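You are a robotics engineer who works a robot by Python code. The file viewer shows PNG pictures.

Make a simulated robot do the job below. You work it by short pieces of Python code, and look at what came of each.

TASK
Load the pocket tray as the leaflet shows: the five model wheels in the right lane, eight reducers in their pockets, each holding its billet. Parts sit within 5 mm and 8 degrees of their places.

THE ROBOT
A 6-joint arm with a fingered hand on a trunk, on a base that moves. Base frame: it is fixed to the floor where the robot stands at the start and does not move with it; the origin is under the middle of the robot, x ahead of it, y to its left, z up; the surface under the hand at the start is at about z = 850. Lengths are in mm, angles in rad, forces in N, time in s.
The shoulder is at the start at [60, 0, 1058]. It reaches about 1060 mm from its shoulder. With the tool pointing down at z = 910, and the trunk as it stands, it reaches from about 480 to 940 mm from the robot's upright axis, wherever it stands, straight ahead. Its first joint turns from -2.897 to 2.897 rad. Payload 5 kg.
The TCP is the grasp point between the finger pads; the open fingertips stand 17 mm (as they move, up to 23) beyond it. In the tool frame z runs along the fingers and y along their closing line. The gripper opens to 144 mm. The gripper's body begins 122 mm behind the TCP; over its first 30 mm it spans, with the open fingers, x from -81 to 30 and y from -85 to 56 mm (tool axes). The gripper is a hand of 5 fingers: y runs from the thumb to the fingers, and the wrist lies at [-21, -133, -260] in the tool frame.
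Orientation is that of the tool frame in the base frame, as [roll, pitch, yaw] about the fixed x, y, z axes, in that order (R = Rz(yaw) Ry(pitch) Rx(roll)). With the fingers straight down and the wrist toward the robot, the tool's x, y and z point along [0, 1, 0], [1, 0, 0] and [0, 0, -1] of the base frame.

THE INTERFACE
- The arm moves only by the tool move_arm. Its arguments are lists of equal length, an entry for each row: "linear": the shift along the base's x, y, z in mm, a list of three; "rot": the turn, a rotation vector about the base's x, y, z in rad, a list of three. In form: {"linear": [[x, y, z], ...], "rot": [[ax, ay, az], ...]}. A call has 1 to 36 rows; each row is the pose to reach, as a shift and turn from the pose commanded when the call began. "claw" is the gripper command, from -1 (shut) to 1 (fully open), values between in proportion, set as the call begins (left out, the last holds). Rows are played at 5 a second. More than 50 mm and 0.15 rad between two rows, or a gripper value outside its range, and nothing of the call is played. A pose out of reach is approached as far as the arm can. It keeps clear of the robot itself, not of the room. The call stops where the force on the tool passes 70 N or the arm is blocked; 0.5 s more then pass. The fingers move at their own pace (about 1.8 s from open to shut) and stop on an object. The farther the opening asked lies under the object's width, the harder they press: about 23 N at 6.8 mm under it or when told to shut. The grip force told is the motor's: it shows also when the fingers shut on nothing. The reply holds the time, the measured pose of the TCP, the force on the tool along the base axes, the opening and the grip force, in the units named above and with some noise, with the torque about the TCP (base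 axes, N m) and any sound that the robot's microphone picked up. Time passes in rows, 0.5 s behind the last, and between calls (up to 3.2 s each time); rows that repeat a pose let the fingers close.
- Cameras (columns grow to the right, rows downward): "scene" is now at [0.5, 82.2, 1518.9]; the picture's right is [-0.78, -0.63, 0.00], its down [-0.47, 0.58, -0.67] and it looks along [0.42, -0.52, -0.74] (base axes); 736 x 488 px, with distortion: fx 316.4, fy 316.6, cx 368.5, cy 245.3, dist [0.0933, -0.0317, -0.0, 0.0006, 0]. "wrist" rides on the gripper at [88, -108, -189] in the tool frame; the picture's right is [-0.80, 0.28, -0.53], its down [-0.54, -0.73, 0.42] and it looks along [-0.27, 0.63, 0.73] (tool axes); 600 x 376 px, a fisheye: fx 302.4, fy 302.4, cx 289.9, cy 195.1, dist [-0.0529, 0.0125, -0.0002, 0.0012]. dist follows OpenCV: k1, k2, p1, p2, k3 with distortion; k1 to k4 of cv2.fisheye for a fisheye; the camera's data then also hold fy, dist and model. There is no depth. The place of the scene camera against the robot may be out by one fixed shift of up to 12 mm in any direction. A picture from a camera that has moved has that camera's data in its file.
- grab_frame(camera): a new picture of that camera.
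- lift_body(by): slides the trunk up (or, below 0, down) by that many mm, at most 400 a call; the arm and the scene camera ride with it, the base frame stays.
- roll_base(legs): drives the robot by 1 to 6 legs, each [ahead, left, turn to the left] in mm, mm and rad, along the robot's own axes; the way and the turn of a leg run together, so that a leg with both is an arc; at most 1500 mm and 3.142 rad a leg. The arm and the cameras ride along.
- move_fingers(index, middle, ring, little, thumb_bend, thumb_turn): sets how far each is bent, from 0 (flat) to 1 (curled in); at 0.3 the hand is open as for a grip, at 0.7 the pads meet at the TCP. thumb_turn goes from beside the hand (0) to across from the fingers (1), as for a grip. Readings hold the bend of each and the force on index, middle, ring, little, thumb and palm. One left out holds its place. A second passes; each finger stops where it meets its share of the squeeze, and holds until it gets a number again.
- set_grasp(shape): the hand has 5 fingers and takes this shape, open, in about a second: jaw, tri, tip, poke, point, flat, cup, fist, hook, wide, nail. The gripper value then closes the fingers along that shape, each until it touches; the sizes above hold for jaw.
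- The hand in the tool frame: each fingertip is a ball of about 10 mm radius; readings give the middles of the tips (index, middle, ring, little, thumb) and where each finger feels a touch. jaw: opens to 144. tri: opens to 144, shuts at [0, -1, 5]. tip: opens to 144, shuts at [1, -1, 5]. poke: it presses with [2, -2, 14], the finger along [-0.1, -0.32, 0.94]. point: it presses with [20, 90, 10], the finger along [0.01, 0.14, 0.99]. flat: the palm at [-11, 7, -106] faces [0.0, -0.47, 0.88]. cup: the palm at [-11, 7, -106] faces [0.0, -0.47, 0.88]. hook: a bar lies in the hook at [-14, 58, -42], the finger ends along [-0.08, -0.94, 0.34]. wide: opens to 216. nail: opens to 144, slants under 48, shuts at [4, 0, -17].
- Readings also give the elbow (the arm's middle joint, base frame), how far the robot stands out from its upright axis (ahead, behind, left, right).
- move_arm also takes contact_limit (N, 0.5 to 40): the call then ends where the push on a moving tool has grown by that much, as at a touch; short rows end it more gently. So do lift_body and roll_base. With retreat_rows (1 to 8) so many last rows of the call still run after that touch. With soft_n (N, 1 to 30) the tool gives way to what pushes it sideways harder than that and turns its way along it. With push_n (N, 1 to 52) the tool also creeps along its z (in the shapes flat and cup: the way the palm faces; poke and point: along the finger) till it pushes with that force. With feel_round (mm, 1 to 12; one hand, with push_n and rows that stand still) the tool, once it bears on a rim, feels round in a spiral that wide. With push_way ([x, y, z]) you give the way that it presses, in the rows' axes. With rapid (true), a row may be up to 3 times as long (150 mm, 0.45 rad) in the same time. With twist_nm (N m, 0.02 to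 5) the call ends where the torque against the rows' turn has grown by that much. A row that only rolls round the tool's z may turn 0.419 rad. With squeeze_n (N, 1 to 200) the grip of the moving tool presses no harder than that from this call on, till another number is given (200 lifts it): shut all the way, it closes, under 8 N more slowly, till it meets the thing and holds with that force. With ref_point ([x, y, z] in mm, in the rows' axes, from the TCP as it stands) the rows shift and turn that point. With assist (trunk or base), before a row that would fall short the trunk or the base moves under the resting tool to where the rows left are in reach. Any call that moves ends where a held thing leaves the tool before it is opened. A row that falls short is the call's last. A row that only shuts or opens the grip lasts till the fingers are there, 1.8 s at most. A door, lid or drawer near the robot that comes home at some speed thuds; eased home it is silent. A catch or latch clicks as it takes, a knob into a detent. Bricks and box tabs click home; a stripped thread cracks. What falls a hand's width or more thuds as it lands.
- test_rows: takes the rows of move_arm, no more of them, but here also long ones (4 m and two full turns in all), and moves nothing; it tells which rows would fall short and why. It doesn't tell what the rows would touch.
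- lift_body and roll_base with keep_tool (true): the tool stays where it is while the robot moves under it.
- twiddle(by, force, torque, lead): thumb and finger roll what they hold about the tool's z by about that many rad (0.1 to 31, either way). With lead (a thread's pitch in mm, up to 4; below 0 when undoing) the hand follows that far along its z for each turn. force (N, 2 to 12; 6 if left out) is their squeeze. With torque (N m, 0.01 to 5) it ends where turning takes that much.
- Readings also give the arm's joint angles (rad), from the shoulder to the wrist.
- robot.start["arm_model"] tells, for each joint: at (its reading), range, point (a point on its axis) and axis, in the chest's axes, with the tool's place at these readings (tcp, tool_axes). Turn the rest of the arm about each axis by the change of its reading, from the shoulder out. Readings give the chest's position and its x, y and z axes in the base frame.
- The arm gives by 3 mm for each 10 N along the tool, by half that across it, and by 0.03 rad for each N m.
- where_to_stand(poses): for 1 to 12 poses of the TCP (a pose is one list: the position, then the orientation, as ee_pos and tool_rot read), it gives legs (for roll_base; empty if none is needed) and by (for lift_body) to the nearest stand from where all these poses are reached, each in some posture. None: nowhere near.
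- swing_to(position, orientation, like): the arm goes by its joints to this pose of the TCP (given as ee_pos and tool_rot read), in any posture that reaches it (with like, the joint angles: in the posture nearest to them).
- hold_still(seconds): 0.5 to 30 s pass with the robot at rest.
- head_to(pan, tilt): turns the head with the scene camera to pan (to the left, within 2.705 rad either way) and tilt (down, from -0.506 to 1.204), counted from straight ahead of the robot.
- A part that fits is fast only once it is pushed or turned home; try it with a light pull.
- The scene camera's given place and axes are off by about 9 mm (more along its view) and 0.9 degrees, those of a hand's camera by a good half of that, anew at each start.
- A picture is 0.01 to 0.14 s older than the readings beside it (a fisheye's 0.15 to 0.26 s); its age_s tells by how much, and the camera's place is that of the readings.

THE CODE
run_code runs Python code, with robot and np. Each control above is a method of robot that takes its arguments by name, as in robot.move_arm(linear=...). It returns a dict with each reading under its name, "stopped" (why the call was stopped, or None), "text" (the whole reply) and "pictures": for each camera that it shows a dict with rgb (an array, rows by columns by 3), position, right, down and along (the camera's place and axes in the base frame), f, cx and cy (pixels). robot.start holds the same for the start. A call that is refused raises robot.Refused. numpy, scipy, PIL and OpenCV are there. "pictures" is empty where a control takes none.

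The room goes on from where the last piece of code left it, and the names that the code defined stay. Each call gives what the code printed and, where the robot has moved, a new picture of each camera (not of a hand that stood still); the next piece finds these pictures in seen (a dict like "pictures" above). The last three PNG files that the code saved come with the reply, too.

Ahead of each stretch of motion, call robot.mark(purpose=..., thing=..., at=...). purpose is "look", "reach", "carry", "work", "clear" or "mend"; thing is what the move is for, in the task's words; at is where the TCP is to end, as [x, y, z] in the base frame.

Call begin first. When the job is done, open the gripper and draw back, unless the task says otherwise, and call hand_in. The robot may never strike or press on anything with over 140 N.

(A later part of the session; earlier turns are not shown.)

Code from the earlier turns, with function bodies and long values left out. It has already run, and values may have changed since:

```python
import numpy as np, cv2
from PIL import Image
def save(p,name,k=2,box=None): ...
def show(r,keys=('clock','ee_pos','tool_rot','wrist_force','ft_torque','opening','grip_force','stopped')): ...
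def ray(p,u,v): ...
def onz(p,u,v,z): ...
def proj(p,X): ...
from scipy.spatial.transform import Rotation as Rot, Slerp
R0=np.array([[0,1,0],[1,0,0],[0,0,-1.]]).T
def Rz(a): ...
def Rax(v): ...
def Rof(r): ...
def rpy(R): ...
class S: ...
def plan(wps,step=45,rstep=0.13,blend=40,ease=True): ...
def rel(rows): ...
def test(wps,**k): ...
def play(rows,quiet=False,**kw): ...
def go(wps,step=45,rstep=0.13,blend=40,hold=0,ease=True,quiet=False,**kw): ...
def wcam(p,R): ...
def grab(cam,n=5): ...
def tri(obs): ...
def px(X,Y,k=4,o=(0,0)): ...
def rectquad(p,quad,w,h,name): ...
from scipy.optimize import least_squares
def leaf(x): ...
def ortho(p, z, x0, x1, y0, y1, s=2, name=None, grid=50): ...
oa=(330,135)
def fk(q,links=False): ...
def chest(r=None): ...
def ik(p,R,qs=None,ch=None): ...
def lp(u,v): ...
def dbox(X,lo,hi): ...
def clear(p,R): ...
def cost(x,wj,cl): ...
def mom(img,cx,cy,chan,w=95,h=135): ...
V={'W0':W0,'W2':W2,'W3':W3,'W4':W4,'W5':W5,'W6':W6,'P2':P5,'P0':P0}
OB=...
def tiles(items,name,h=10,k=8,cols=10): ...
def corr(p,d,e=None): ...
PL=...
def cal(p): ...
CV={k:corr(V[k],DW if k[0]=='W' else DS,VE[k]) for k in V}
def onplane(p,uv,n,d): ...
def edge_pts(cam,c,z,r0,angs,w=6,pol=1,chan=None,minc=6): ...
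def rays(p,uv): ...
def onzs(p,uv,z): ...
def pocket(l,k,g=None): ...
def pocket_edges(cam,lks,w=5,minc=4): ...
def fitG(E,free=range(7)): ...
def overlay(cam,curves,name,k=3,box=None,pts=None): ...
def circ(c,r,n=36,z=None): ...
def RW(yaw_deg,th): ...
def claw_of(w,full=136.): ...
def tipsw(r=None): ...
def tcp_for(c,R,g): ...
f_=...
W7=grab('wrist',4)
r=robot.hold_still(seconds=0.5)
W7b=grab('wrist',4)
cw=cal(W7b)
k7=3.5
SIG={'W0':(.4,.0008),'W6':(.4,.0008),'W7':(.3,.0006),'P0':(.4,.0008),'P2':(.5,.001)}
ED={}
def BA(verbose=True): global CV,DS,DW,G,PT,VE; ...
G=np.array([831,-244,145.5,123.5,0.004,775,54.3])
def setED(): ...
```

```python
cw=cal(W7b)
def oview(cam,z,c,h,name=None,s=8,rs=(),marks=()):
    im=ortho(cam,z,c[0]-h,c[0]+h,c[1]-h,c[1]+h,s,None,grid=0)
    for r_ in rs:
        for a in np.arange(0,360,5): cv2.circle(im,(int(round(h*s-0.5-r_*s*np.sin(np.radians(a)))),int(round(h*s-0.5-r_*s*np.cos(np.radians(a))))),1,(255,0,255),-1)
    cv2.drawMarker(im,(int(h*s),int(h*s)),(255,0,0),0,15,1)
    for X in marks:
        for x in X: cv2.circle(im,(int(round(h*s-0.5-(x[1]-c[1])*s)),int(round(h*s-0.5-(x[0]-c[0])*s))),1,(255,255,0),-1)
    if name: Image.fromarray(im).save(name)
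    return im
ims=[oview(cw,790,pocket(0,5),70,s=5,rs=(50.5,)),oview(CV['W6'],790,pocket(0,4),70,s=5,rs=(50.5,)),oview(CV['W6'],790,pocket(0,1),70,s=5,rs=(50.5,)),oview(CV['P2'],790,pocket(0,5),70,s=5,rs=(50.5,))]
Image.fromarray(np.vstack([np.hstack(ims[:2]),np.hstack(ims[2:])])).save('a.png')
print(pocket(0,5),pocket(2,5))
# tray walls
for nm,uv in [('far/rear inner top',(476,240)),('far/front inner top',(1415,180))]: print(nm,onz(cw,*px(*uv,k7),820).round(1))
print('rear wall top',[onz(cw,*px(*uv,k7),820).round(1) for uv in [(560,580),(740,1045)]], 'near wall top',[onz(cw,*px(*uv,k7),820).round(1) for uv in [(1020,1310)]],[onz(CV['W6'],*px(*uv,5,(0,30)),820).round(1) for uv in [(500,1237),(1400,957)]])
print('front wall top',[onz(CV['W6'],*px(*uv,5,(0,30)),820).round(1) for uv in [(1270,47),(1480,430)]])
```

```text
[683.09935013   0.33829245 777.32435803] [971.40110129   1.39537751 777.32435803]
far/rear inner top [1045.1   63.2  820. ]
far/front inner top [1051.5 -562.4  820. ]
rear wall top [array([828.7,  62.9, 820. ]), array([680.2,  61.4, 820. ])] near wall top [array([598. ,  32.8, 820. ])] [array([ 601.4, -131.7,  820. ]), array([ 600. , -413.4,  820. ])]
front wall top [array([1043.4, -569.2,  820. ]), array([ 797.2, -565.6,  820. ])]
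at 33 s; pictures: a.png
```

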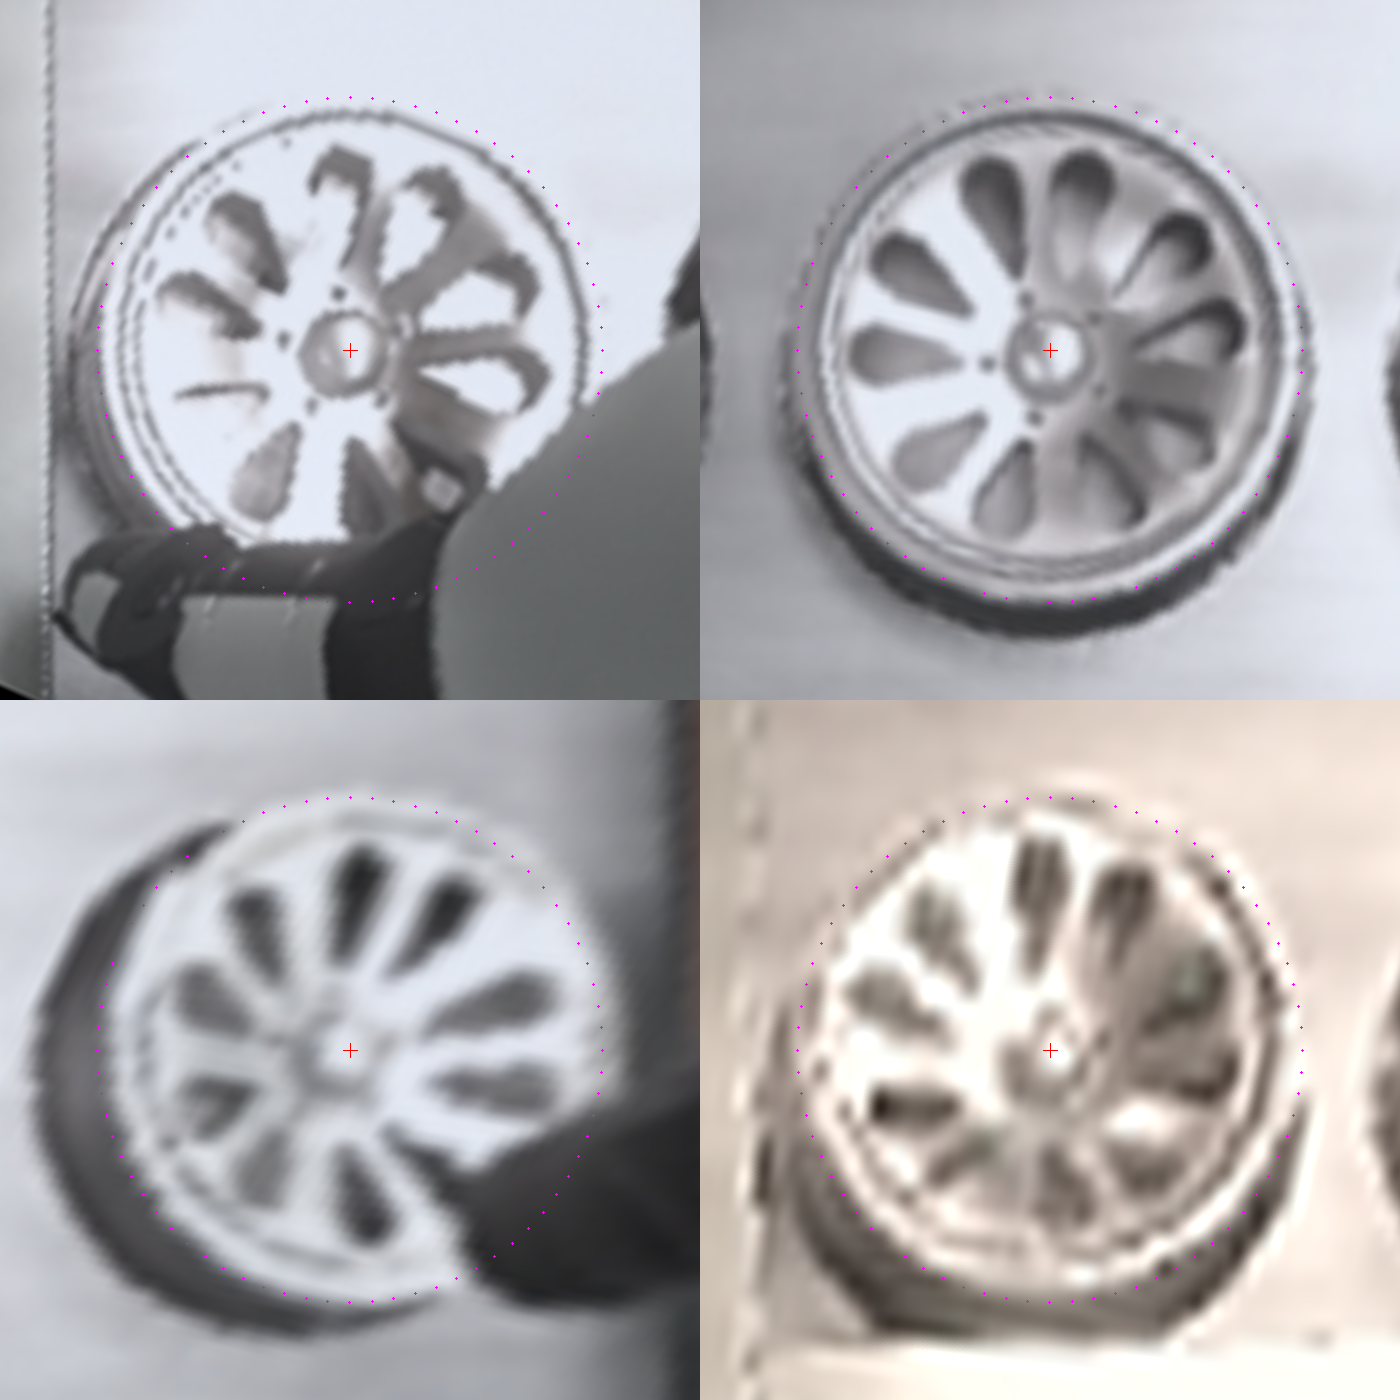

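```python
def RW(yaw_deg,th,pitch=0.018): return Rz(np.radians(yaw_deg))@Rax([0,-pitch,0])@Rax([th,0,0])@R0
def claw_of(w): return float(np.clip(2*(w+2.1)/144-1,-1,1))
def err(): return np.array(S.last['ee_pos'])-S.p
def rerr(): return Rot.from_matrix(Rof(S.last)@S.R.T).as_rotvec()
Rw=RW(-35,0.3); g=np.array([0,-1.2,6.3])
q=None
for l,k,dz in [(0,5,60),(0,5,10),(0,5,50),(1,5,50),(2,5,50),(2,5,10),(2,5,60),(1,4,60),(0,4,10),(2,4,45),(2,4,10)]:
    q,e=ik(tcp_for(pocket(l,k)+[0,0,dz],Rw,g),Rw,q); print(l,k,dz,q.round(2),round(e,2))
c5=np.array([682.6,1.0,777.3])
e0=err()
robot.mark(purpose="reach",thing="model wheel",at=tcp_for(c5+[0,0,10],Rw,g).round().tolist())
r=go([(tcp_for(c5+[0,0,56],Rw,g)-e0,Rw),(tcp_for(c5+[0,0,29],Rw,g)-e0,Rw)],step=16,rstep=0.08,blend=8,claw=claw_of(111),hold=2)
print(r['fingertips'],tipsw().round(1),err().round(1),rerr().round(4),r['joint angles'])
W8=grab('wrist',2)
overlay(cal(W8),[circ(c5,50.5,z=792),circ(pocket(1,5),G[6]),circ(pocket(2,5),G[6]),tipsw()],'a.png',k=4,box=(80,30,420,376))
```

```text
0 5 60 [ 0.01  0.36  0.    2.09 -1.72  0.18  2.27] 0.0
0 5 10 [ 0.01  0.47  0.    2.09 -2.3   0.23  2.84] 0.0
0 5 50 [ 0.01  0.39  0.    2.09 -1.86  0.19  2.41] 0.0
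1 5 50 [ 0.    0.7   0.    1.56 -0.81  0.27  1.31] 0.0
2 5 50 [ 0.    1.16  0.    0.72 -0.47  0.66  0.73] 0.0
2 5 10 [ 0.    1.22  0.    0.72 -0.48  0.6   0.78] 0.0
2 5 60 [ 0.    1.15  0.    0.72 -0.46  0.68  0.72] 0.0
1 4 60 [ 0.21  0.71  0.    1.51 -0.18  0.24  0.55] 0.0
0 4 10 [ 0.27  0.51  0.    2.03 -0.12 -0.13  0.63] 0.0
2 4 45 [ 0.17  1.24  0.    0.6  -0.27  0.69  0.42] 0.0
2 4 10 [ 0.17  1.28  0.    0.59 -0.26  0.63  0.44] 0.0
{'clock': 34.7, 'ee_pos': [685.5, -1.5, 810.0], 'tool_rot': [3.123, -0.297, 0.963], 'wrist_force': [0.3, 0.5, -0.5], 'ft_torque': [0.01, -0.02, -0.03], 'opening': 113.0, 'grip_force': 0.0, 'stopped': None}
[[0.4, 65.5, 5.5], [-12.8, -4.7, -66.7], [-36.4, -10.5, -77.4], [-51.8, -11.1, -88.0], [-0.2, -68.4, 4.2]] [[740.3 -37.6 806. ]
 [662.5 -24.2 869.9]
 [642.9 -41.8 873.2]
 [632.1 -56.  878.8]
 [630.2  38.7 804.7]] [-0.3 -1.4  0.5] [-0.0023  0.0019 -0.0024] [0.005, 0.44, 0.0, 2.082, -2.107, 0.208, 2.656]
at 35 s; pictures: scene, wrist, a.png
```

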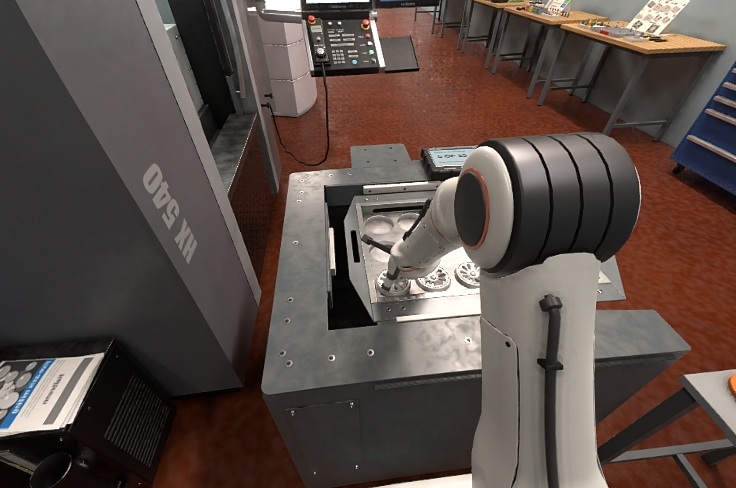

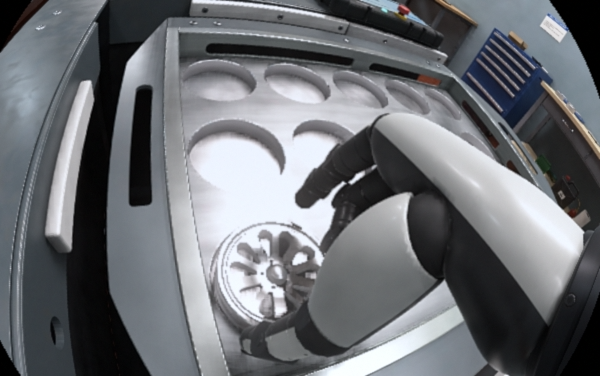

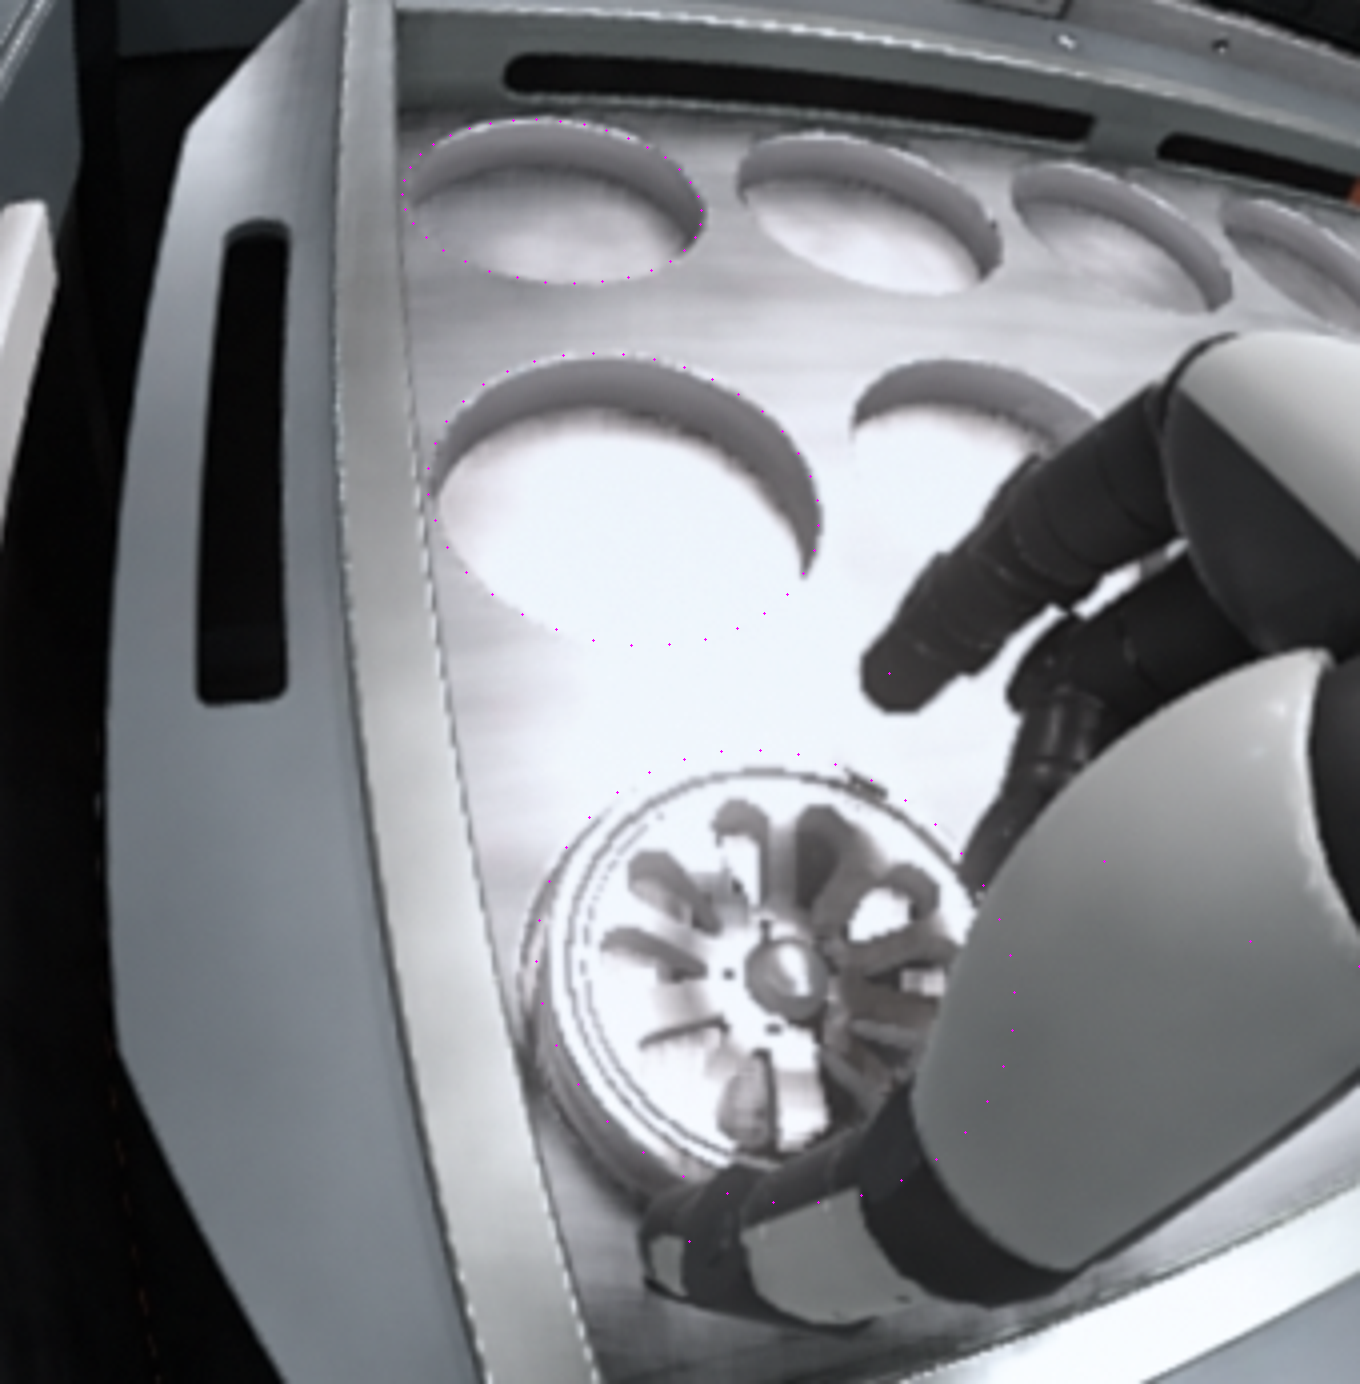

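```python
def down(total,fast=0,dxy=(0,0),step=2.0,lim=2.5,quiet=False,**kw):
    zs=[]; z=0
    while z<fast-1e-6: z=min(fast,z+5); zs.append(z)
    while z<total-1e-6: z=min(total,z+step); zs.append(z)
    n=max(1,sum(1 for z in zs if z<=max(fast,1e-6)))
    rows=[(S.p+np.array([dxy[0]*min(1,(i+1)/n),dxy[1]*min(1,(i+1)/n),-z]),S.R) for i,z in enumerate(zs)]
    return play(rows,quiet=quiet,contact_limit=lim,**kw)
r=down(22,fast=10,dxy=(-2.5,0.4))
print(r['text']); print(tipsw().round(1))
```

```text
STOPPED stopped in row 7: the force on the tool changed by as much as was asked; the commanded pose now lies on the row's line, as far along as the tool got
{'clock': 36.6, 'ee_pos': [680.7, -1.9, 793.1], 'tool_rot': [3.127, -0.299, 0.961], 'wrist_force': [-0.7, 0.8, 1.7], 'ft_torque': [0.05, 0.07, 0.0], 'opening': 113.0, 'grip_force': 0.1, 'stopped': "stopped in row 7: the force on the tool changed by as much as was asked; the commanded pose now lies on the row's line, as far along as the tool got"}
clock: 36.6
ee_pos: [680.7, -1.9, 793.1]
tool_rot: [3.127, -0.299, 0.961]
wrist_force: [-0.7, 0.8, 1.7]
ft_torque: [0.05, 0.07, 0.0]
opening: 113.0
grip_force: 0.1
shape: tip
bend: [0.38, 0.93, 0.95, 0.96, 0.39, 0.98]
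finger forces: [0.0, 0.0, 0.0, 0.0, 1.3, 0.1]
fingertips: [[-0.1, 66.9, 5.2], [-12.8, -4.7, -66.7], [-36.4, -10.5, -77.4], [-51.8, -11.1, -88.0], [-0.2, -68.4, 4.2]]
touch: [-, -, -, -, [-8.6, -74.8, 15.1]]
joint angles: [0.005, 0.471, 0.0, 2.091, -2.279, 0.23, 2.822]
elbow: [256.8, -0.1, 1356.5]
joints allow a turn about the tool's z of: [0.0, 0.0]
trunk travel left (down, up): [-467.0, 123.0]
robot x, y, heading: [0.1, -2.9, -0.002]
stands out: [754.0, 319.0, 319.0, 319.0]
chest position: [0.9, 1.4, 1058.0]
chest axes: [[1.0, 0.0, -0.0011], [0.0, 1.0, -0.0004], [0.0011, 0.0004, 1.0]]
head pan, tilt: [-0.099, 0.749]
stopped in row 7: the force on the tool changed by as much as was asked; the commanded pose now lies on the row's line, as far along as the tool got
[[736.3 -39.3 789. ]
 [657.8 -24.8 853. ]
 [638.2 -42.4 856.2]
 [627.4 -56.6 861.8]
 [625.5  38.3 788.1]]
at 37 s; pictures: scene, wrist
```

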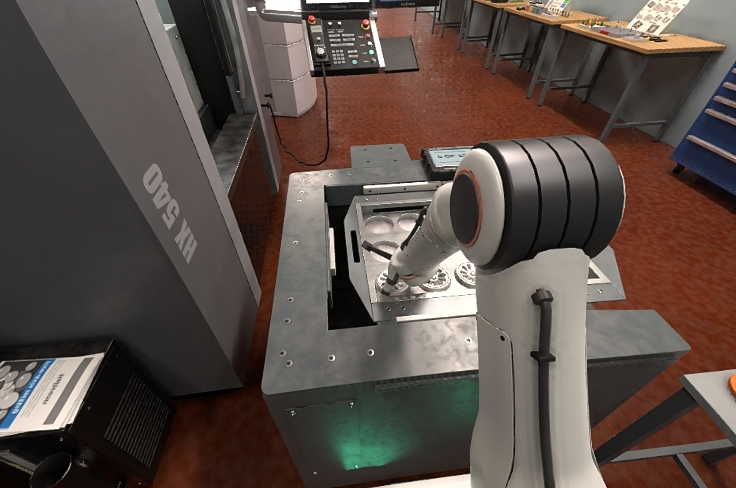

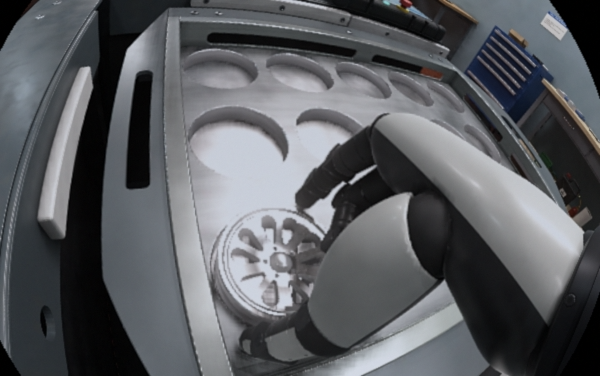

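```python
S.p=np.array([683.3,0.3,793.1]); S.R=Rw.copy(); LOG=[]
def play(rows,quiet=False,**kw):
    for i in range(0,len(rows),36):
        ch=rows[i:i+36]; qb=np.array(S.last['joint angles'])
        r=robot.move_arm(**rel(ch),**kw); S.last=r
        if r['stopped']:
            import re
            m=re.search(r'row (\d+)',r['stopped']); ee=np.array(r['ee_pos'])
            if m and "row's line" in r['stopped']:
                j=int(m.group(1))-1; a=ch[j-1][0] if j>0 else S.p; b=ch[j][0]; d=b-a
                S.p=a+d*((ee-a)@d)/(d@d) if d@d>1e-9 else b.copy(); S.R=ch[j][1].copy()
                print('touch in row',j+1,'of',len(ch))
            else:
                S.p=ee; S.R=Rof(r); print('STOPPED',r['stopped'])
            break
        S.p,S.R=ch[-1][0].copy(),ch[-1][1].copy()
    LOG.append((S.p.copy(),S.R.copy(),np.array(r['ee_pos']),Rof(r),np.array(r['joint angles']),qb,r['stopped']))
    if not quiet: brief(r)
    return r
def brief(r=None):
    r=r or S.last
    print('t',r['clock'],'ee',r['ee_pos'],'err',err().round(1),(rerr()*1000).round(),'F',r['wrist_force'],'T',r['ft_torque'],'open',r['opening'],'ff',r['finger forces'],{k:v for k,v in r.items() if 'sound' in k or 'mean' in k or k=='heard'})
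robot.mark(purpose="reach",thing="model wheel",at=[682,0,794])
r=play([(S.p+[1.2,1.5,0.8],S.R)]*5,claw=claw_of(85),squeeze_n=18)
print(r['text']); print(tipsw().round(1))
```

```text
t 38.1 ee [682.6, 0.8, 794.3] err [-1.9 -1.   0.4] [ 2.  4. -3.] F [-1.6, 0.1, 0.3] T [0.01, 0.09, 0.0] open 97.0 ff [16.0, 0.1, 0.1, 0.0, 17.5, 0.1] {'mean force': [-1.48, 0.28, 0.57]}
clock: 38.1
ee_pos: [682.6, 0.8, 794.3]
tool_rot: [3.127, -0.299, 0.961]
wrist_force: [-1.6, 0.1, 0.3]
mean force: [-1.48, 0.28, 0.57]
ft_torque: [0.01, 0.09, 0.0]
opening: 97.0
grip_force: 17.4
shape: tip
bend: [0.44, 0.99, 1.0, 1.0, 0.43, 0.99]
finger forces: [16.0, 0.1, 0.1, 0.0, 17.5, 0.1]
fingertips: [[1.7, 55.9, 7.1], [-11.6, -4.8, -78.7], [-34.5, -9.1, -89.0], [-53.0, -8.8, -96.5], [0.0, -58.7, 4.1]]
touch: [[-0.1, 50.9, 6.0], -, -, -, [-0.2, -51.2, 5.9]]
joint angles: [0.0, 0.471, 0.0, 2.084, -2.246, 0.229, 2.794]
elbow: [256.2, -2.2, 1355.3]
joints allow a turn about the tool's z of: [0.0, 0.0]
trunk travel left (down, up): [-467.0, 123.0]
robot x, y, heading: [0.1, -2.9, -0.002]
stands out: [751.0, 319.0, 319.0, 319.0]
chest position: [0.9, 1.4, 1058.0]
chest axes: [[1.0, 0.0, -0.0011], [0.0, 1.0, -0.0004], [0.0011, 0.0004, 1.0]]
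head pan, tilt: [-0.099, 0.749]
[[730.5 -28.4 788.8]
 [658.1 -23.9 866. ]
 [640.2 -41.7 869.1]
 [629.  -58.1 870.8]
 [635.4  35.6 789.6]]
at 38 s; pictures: scene, wrist
```

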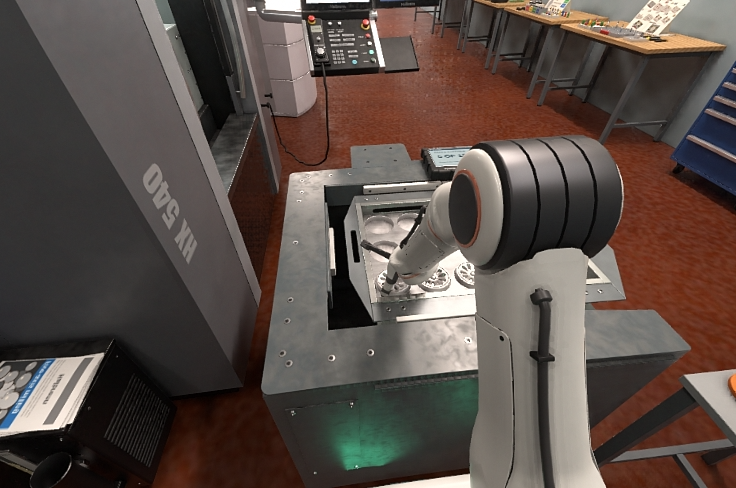

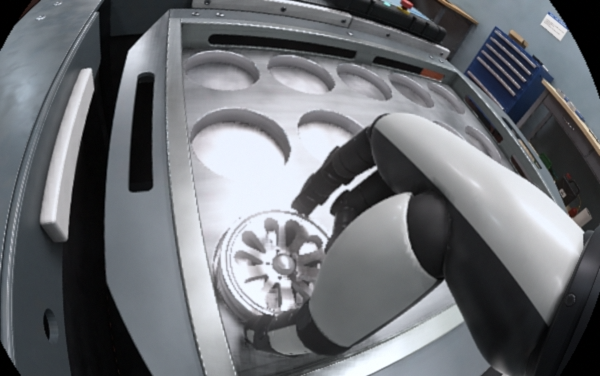

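```python
zgrip=r['ee_pos'][2]
robot.mark(purpose="carry",thing="model wheel",at=[970,0,794])
r=play([(S.p+[0,0,z],S.R) for z in (4,12,22,32,40,44,44,44)])
print(r['touch'],r['fingertips'])
W9=grab('wrist',2)
def tool2w(x,r=None):
    r=r or S.last; return np.array(x,float)@Rof(r).T+np.array(r['ee_pos'])
cw_=tool2w([0,0,6])
overlay(cal(W9),[circ(cw_+[0,0,2.5],51),circ(pocket(0,5),G[6]),circ(pocket(2,5),G[6])],'a.png',k=4,box=(80,30,420,376))
save(grab('scene',2),'b.png',8,(340,220,460,320))
```

```text
t 40.6 ee [684.4, 1.1, 837.5] err [-0.1 -0.7 -0.4] [-1.  3. -3.] F [-0.1, 0.7, -6.9] T [-0.05, -0.03, 0.01] open 97.0 ff [16.8, 0.0, 0.0, 0.1, 16.8, 0.1] {'mean force': [0.14, -0.07, -6.51]}
[[0.4, 50.3, 5.8], None, None, None, [0.0, -50.7, 5.3]] [[0.1, 56.9, 5.8], [-12.3, -2.7, -83.4], [-36.7, -6.2, -92.7], [-52.2, -8.1, -99.9], [0.0, -58.7, 4.1]]
at 41 s; pictures: scene, wrist, a.png, b.png
```

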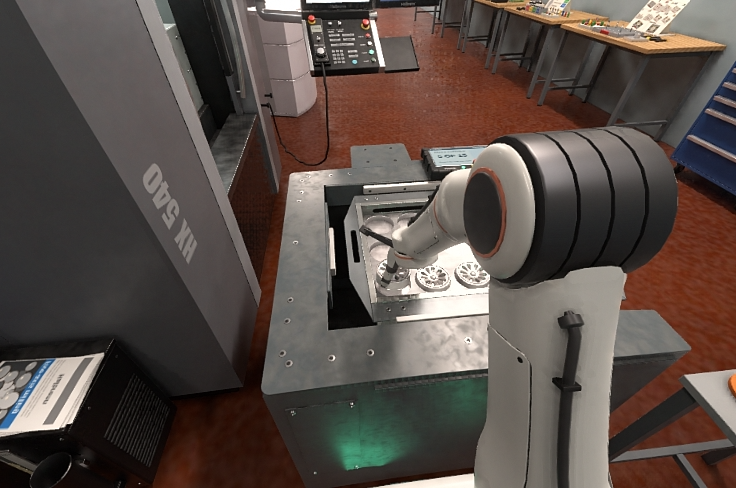

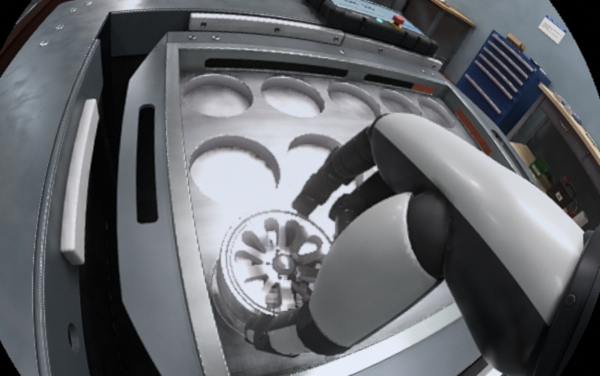

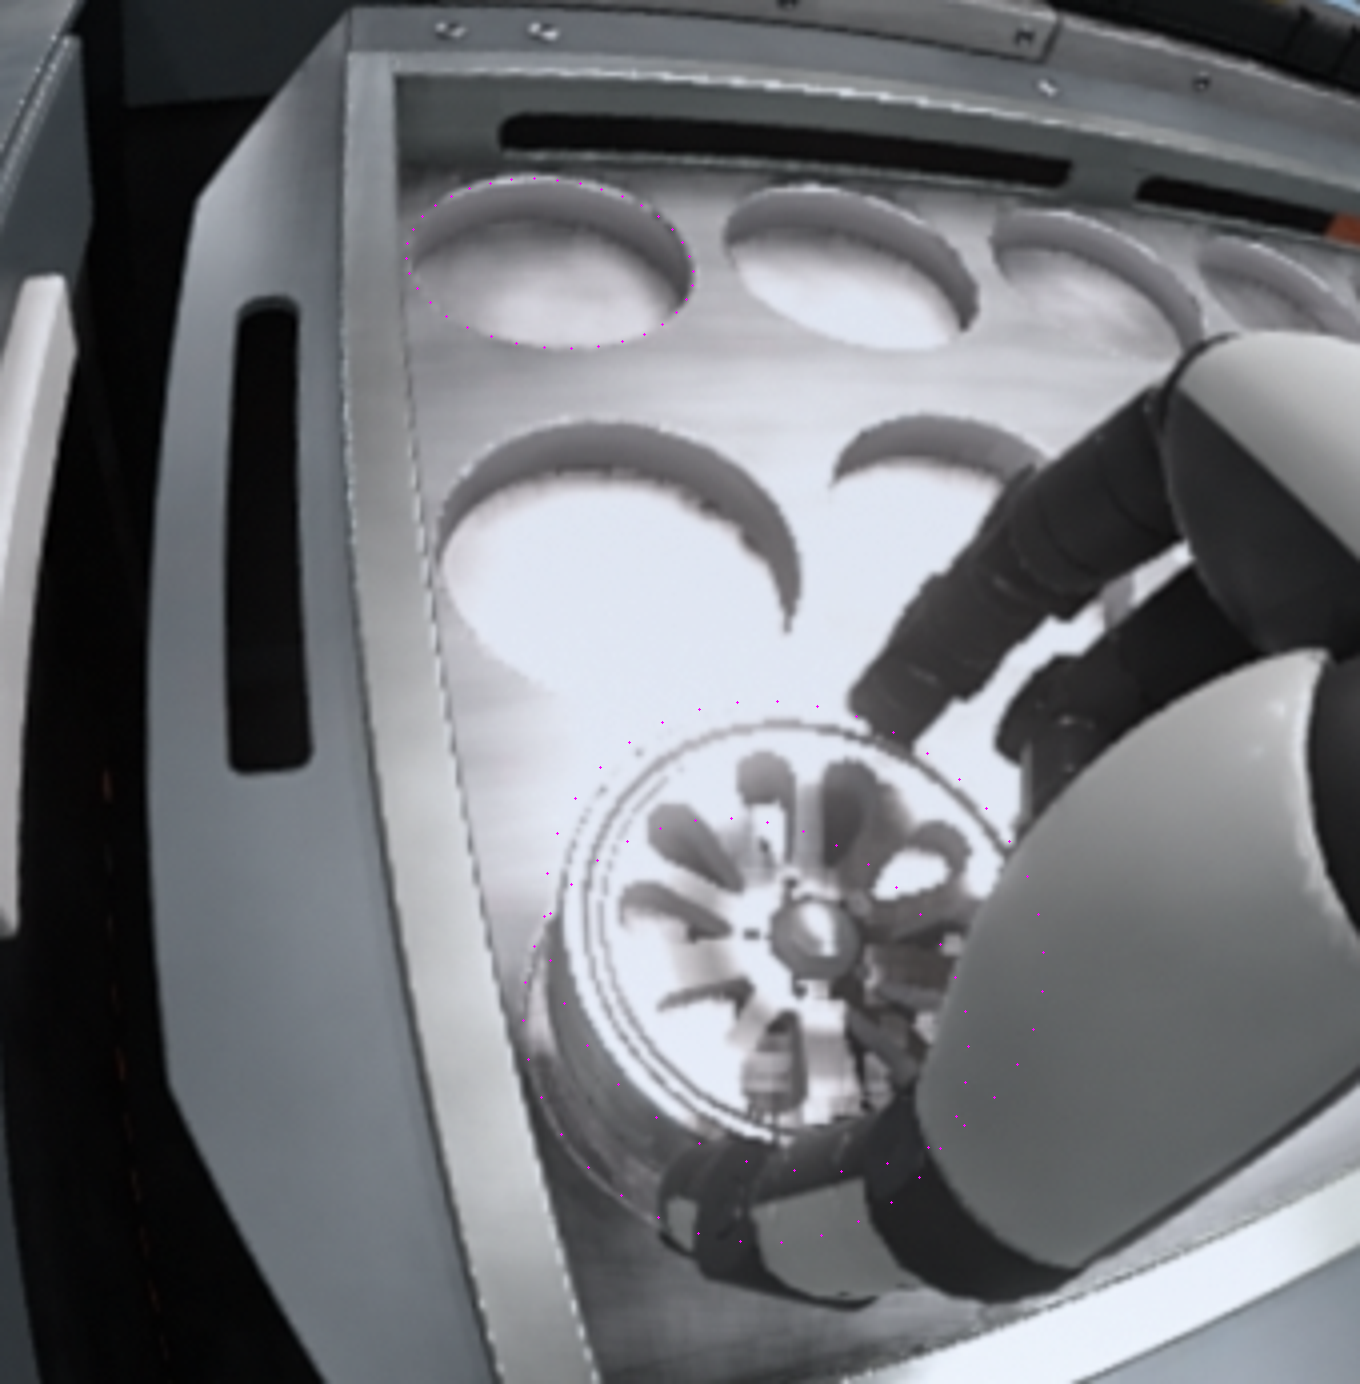

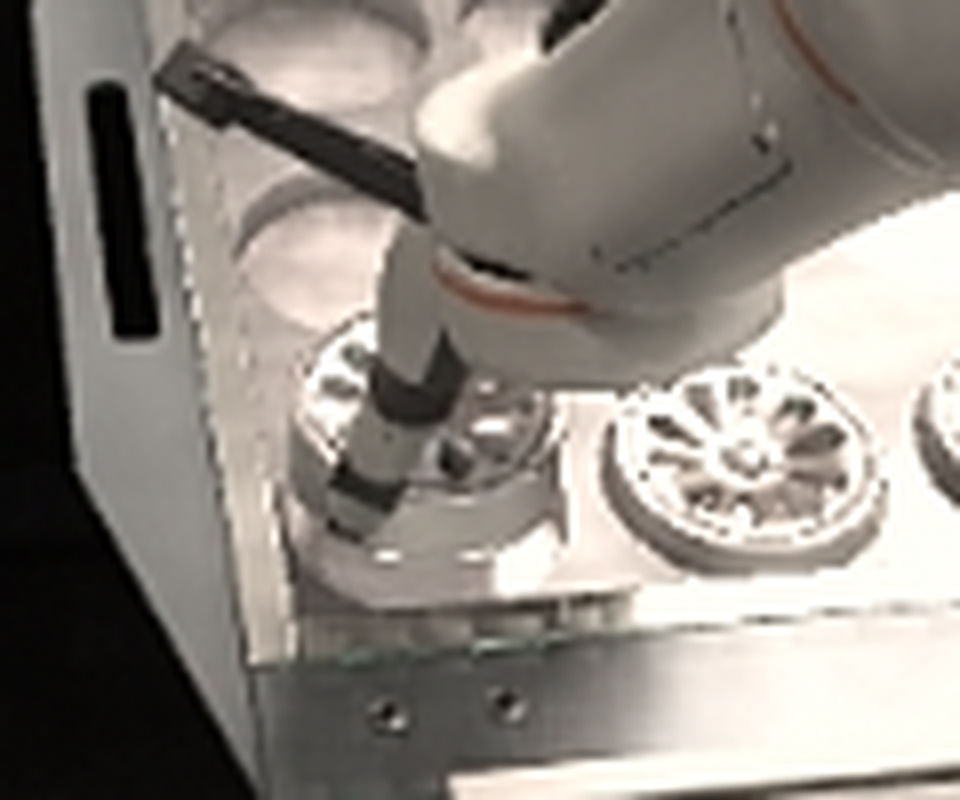

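```python
import inspect
src=inspect.getsource(BA) if False else None
ZP=[775.3,0.6]
_ls=least_squares
def BA(verbose=True):
    global DW,DS,PT,VE,G,CV
    fs=list(OB); vs=list(V); nv=len(vs)
    X0=np.array([PT[f] if f in PT else tri([(cal(V[v]),uv) for v,uv in OB[f].items()])[0] for f in fs])
    def un(x): return x[:6],x[6:12],x[12:19],x[19:19+6*nv].reshape(-1,6),x[19+6*nv:].reshape(-1,3)
    idx={v:[i for i,f in enumerate(fs) if v in OB[f]] for v in vs}; uvs={v:np.array([OB[fs[i]][v] for i in idx[v]]) for v in vs}
    ed={}
    for v,L in ED.items():
        uv=np.vstack([e[2] for e in L]); lk=np.vstack([np.tile([e[0]-1,e[1]-3],(len(e[2]),1)) for e in L])
        idn=dict(V[v]); idn['right'],idn['down'],idn['along']=np.eye(3); ed[v]=(rays(idn,uv),lk)
    sg=np.array([[SIG.get(v,(1.2,.002))[0]]*3+[SIG.get(v,(1.2,.002))[1]]*3 for v in vs])
    def res(x,det=False):
        dw,ds,g,E,X=un(x); out=[]; D={}
        for j,v in enumerate(vs):
            cam=corr(V[v],dw if v[0]=='W' else ds,E[j])
            if idx[v]:
                e=proj(cam,X[idx[v]])-uvs[v]; D[v]=e; out.append(e.ravel()/0.4)
            if v in ed:
                d=ed[v][0]@np.array([cam['right'],cam['down'],cam['along']]); o=cam['position']; Y=o+d*((g[5]-o[2])/d[:,2:])
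                a=ed[v][1][:,0]*g[2]; b=ed[v][1][:,1]*g[3]; c_,s_=np.cos(g[4]),np.sin(g[4])
                e=np.hypot(Y[:,0]-g[0]-c_*a+s_*b,Y[:,1]-g[1]-s_*a-c_*b)-g[6]; rg=np.linalg.norm(Y-o,axis=1)
                D[v+'e']=e; out.append(e/(rg/300*rg/(o[2]-g[5])*1.2))
        if det: return D
        out+= [dw/np.r_[[4]*3,[.008]*3],ds/np.r_[[12]*3,[.014]*3],(E/sg).ravel(),[(g[5]-ZP[0])/ZP[1]]]
        for pl in PL:
            z=X[[fs.index(f) for f in pl],2]; out.append((z-z.mean())/0.3)
        return np.concatenate(out)
    x0=np.r_[DW,DS,G,np.array([VE.get(v,np.zeros(6)) for v in vs]).ravel(),X0.ravel()]
    f=least_squares(res,x0,loss='soft_l1',f_scale=1.5,x_scale='jac',max_nfev=30)
    DW,DS,G,E,X=un(f.x); PT=dict(zip(fs,X)); VE=dict(zip(vs,E)); CV={k:corr(V[k],DW if k[0]=='W' else DS,VE[k]) for k in V}
    sd=np.sqrt(np.diag(np.linalg.inv(f.jac.T@f.jac)))
    print('DW',DW.round(4),'sd',sd[:6].round(4)); print('DS',DS.round(4)); print('G',G.round(3),'sd',sd[12:19].round(2))
    if verbose:
        D=res(f.x,True)
        for v,e in D.items():
            if v in idx: print(v,'rms',np.sqrt((e**2).mean()).round(2),VE[v].round(4),[(fs[i],ee.round(1).tolist()) for i,ee in zip(idx[v],e) if np.abs(ee).max()>0.9])
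            else: print(v,'edge med',np.median(e).round(2),'mad',np.median(np.abs(e)).round(2))
V['W8']=W8; V['W9']=W9; SIG['W8']=SIG['W9']=(.4,.0008); o8=(80,30)
for f,uv in {'f3':(1067,41),'r2':(1219,45)}.items(): OB[f]['W8']=px(*uv,4,o8)
for f,uv in {'f5':(451,30),'f4':(543,31),'f3':(1047,86),'r2':(1202,81),'r3':(1025,37)}.items(): OB[f]['W9']=px(*uv,4,o8)
for v in('W8','W9'): ED[v]=[(l,k,uv) for _,l,k,uv,_ in pocket_edges(cal(V[v]),[(1,5),(2,5),(2,4),(2,3),(2,2)],w=5,minc=5)]
BA()
print(pocket(0,5),pocket(2,5),PT['h5'],PT['c1'])
```

```text
DW [ 2.6146 -0.7294  0.8779 -0.0029  0.0046 -0.0046] sd [0.8752 1.1291 0.6584 0.0013 0.0012 0.0012]
DS [-4.3913  6.3283 20.6698  0.0162  0.0139  0.0121]
G [ 828.386 -246.698  143.804  123.506    0.003  775.358   54.668] sd [1.11 1.32 0.45 0.24 0.   0.57 0.21]
W0 rms 0.29 [ 0.0938 -0.3599  0.016  -0.0008  0.      0.0004] [('n2', [0.0, -1.1])]
W2 rms 0.27 [-0.6279  2.1292 -0.1473  0.0014 -0.0013  0.0018] []
W2e edge med 0.03 mad 0.45
W3 rms 0.37 [-0.558  -1.1197 -0.1919 -0.0003  0.0012  0.0024] [('Lx1', [-0.9, -0.8]), ('Lb2', [0.0, -1.1])]
W4 rms 0.26 [ 0.2587 -0.1934 -0.229   0.0005 -0.0013 -0.0001] []
W5 rms 0.11 [-0.3935 -0.0972  0.1982 -0.0015 -0.0001 -0.0004] []
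W6 rms 0.28 [ 0.2573  0.1021  0.1194 -0.0001 -0.0003 -0.0006] [('h1', [1.0, -0.3])]
W6e edge med 0.04 mad 0.75
P2 rms 0.28 [ 0.1621  0.1134  0.0068  0.0001 -0.0008  0.0002] [('h5', [-0.8, 1.1])]
P2e edge med -0.2 mad 0.78
P0 rms 0.23 [-0.1176  0.0207 -0.012   0.0002  0.0003 -0.0002] []
W7 rms 0.31 [-0.4942 -0.1733 -0.2802 -0.0001  0.0009 -0.0006] []
W7e edge med 0.06 mad 0.87
W8 rms 0.39 [ 0.3676  0.383   0.1985  0.0003 -0.0007  0.0007] []
W8e edge med -0.29 mad 0.93
W9 rms 0.21 [ 0.1038  0.0657  0.1268  0.0003 -0.0003  0.0001] []
W9e edge med -0.36 mad 0.9
[683.8850756   -0.092171   775.35828729] [971.49182919   0.72017248 775.35828729] [683.51953158   0.57681872 786.66885541] [ 437.13868054 -350.32052451  851.24804472]
at 41 s; pictures: none, as the robot has not moved
```

```python
hub=onz(cal(W9),*px(815,938,4,o8),786.7+r['ee_pos'][2]-zgrip); off=hub-np.array(r['ee_pos']); print('hub',hub.round(1),off.round(1))
tgt=pocket(2,5)[:2]-off[:2]
r=go([([tgt[0]-40,tgt[1],838],Rw),([tgt[0],tgt[1],828],Rw)],step=38,blend=25,hold=2)
print(r['touch'],r['joint angles'],'target',tgt)
W10=grab('wrist',2)
overlay(cal(W10),[circ(np.array(r['ee_pos'])+off+[0,0,3],51),circ(pocket(2,4),G[6]),circ(pocket(2,5),G[6])],'a.png',k=4,box=(80,30,420,376))
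```

```text
hub [683.1   0.6 829.9] [-1.3 -0.5 -7.6]
t 44.0 ee [972.9, -3.0, 828.1] err [ 0.2 -4.2  0.1] [ 1.  1. -0.] F [-0.7, -0.4, -8.3] T [0.02, -0.05, -0.02] open 96.5 ff [16.7, 0.0, 0.0, 0.0, 16.6, 0.1] {'mean force': [0.23, -0.17, -6.91]}
[[0.5, 49.5, 6.6], None, None, None, [0.1, -51.8, 5.0]] [0.005, 1.164, 0.0, 0.723, -0.464, 0.658, 0.73] target [972.74548363   1.18424114]
at 44 s; pictures: scene, wrist, a.png
```

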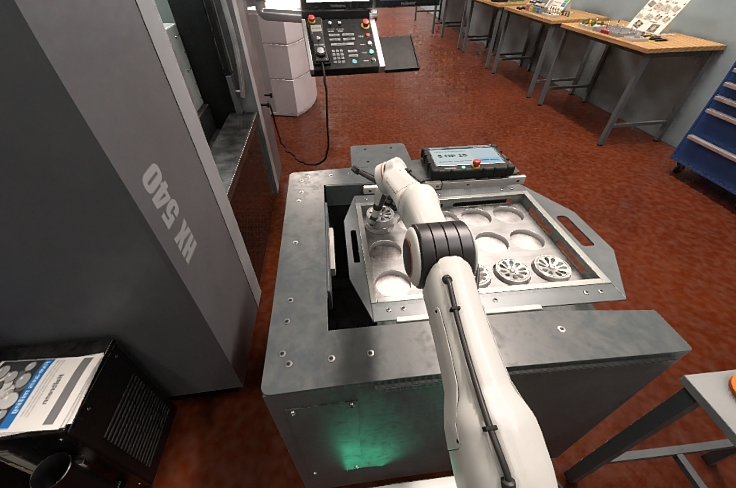

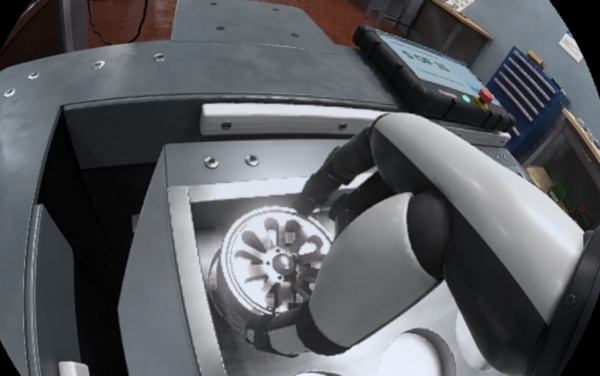

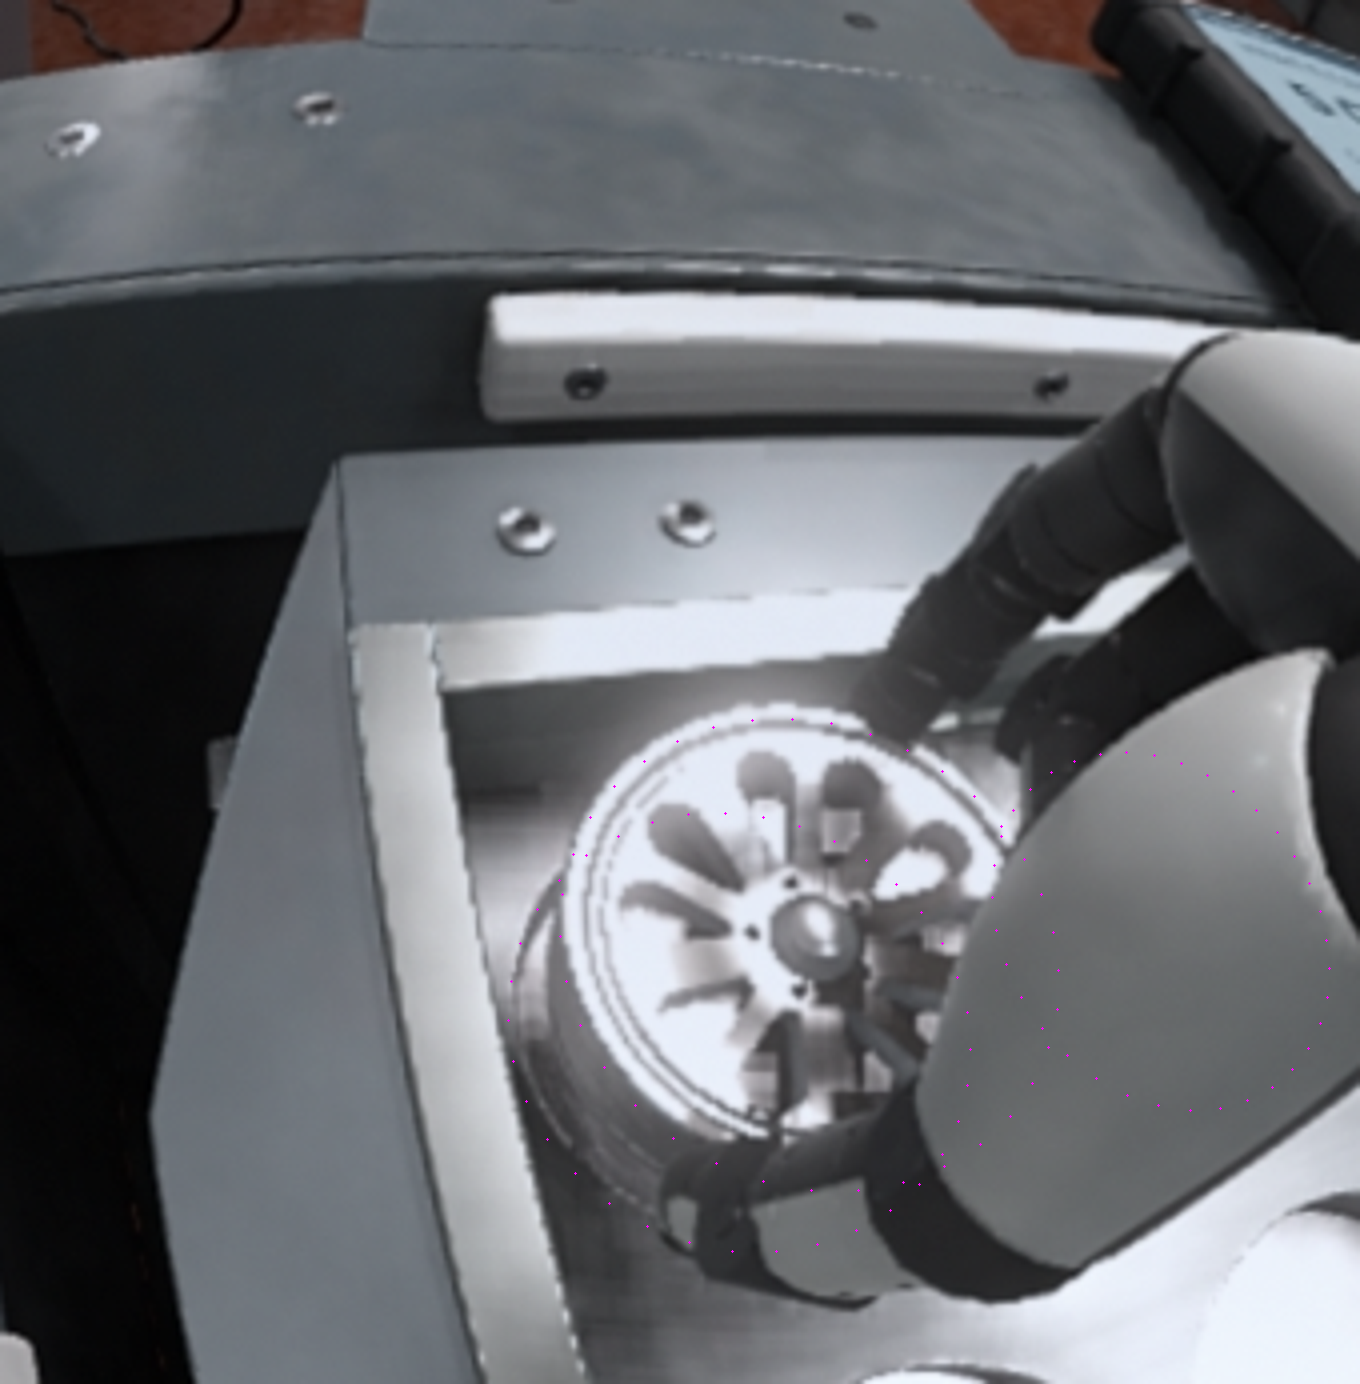

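```python
rows=[(S.p+[0,2.5,-3],S.R),(S.p+[0,4,-6],S.R)]+[(S.p+[0,4,-z],S.R) for z in (9,13,18,23,27,30,32,34,36,38)]
r=play(rows,contact_limit=3.5); print(r['touch'],r['joint angles'])
W11=grab('wrist',2)
overlay(cal(W11),[circ(pocket(2,5),51,z=792),circ(pocket(2,5),G[6])],'a.png',k=4,box=(80,30,420,376))
```

```text
touch in row 6 of 12
t 45.6 ee [971.9, 4.1, 817.1] err [-0.8 -1.1  0. ] [ 2.  1. -1.] F [-0.4, 0.0, -4.3] T [-0.01, 0.09, 0.01] open 96.3 ff [16.9, 0.0, 0.0, 0.0, 16.6, 0.0] {}
[[0.6, 49.6, 5.8], None, None, None, [-0.6, -51.1, 4.5]] [-0.003, 1.176, 0.0, 0.733, -0.475, 0.639, 0.757]
at 46 s; pictures: scene, wrist, a.png
```

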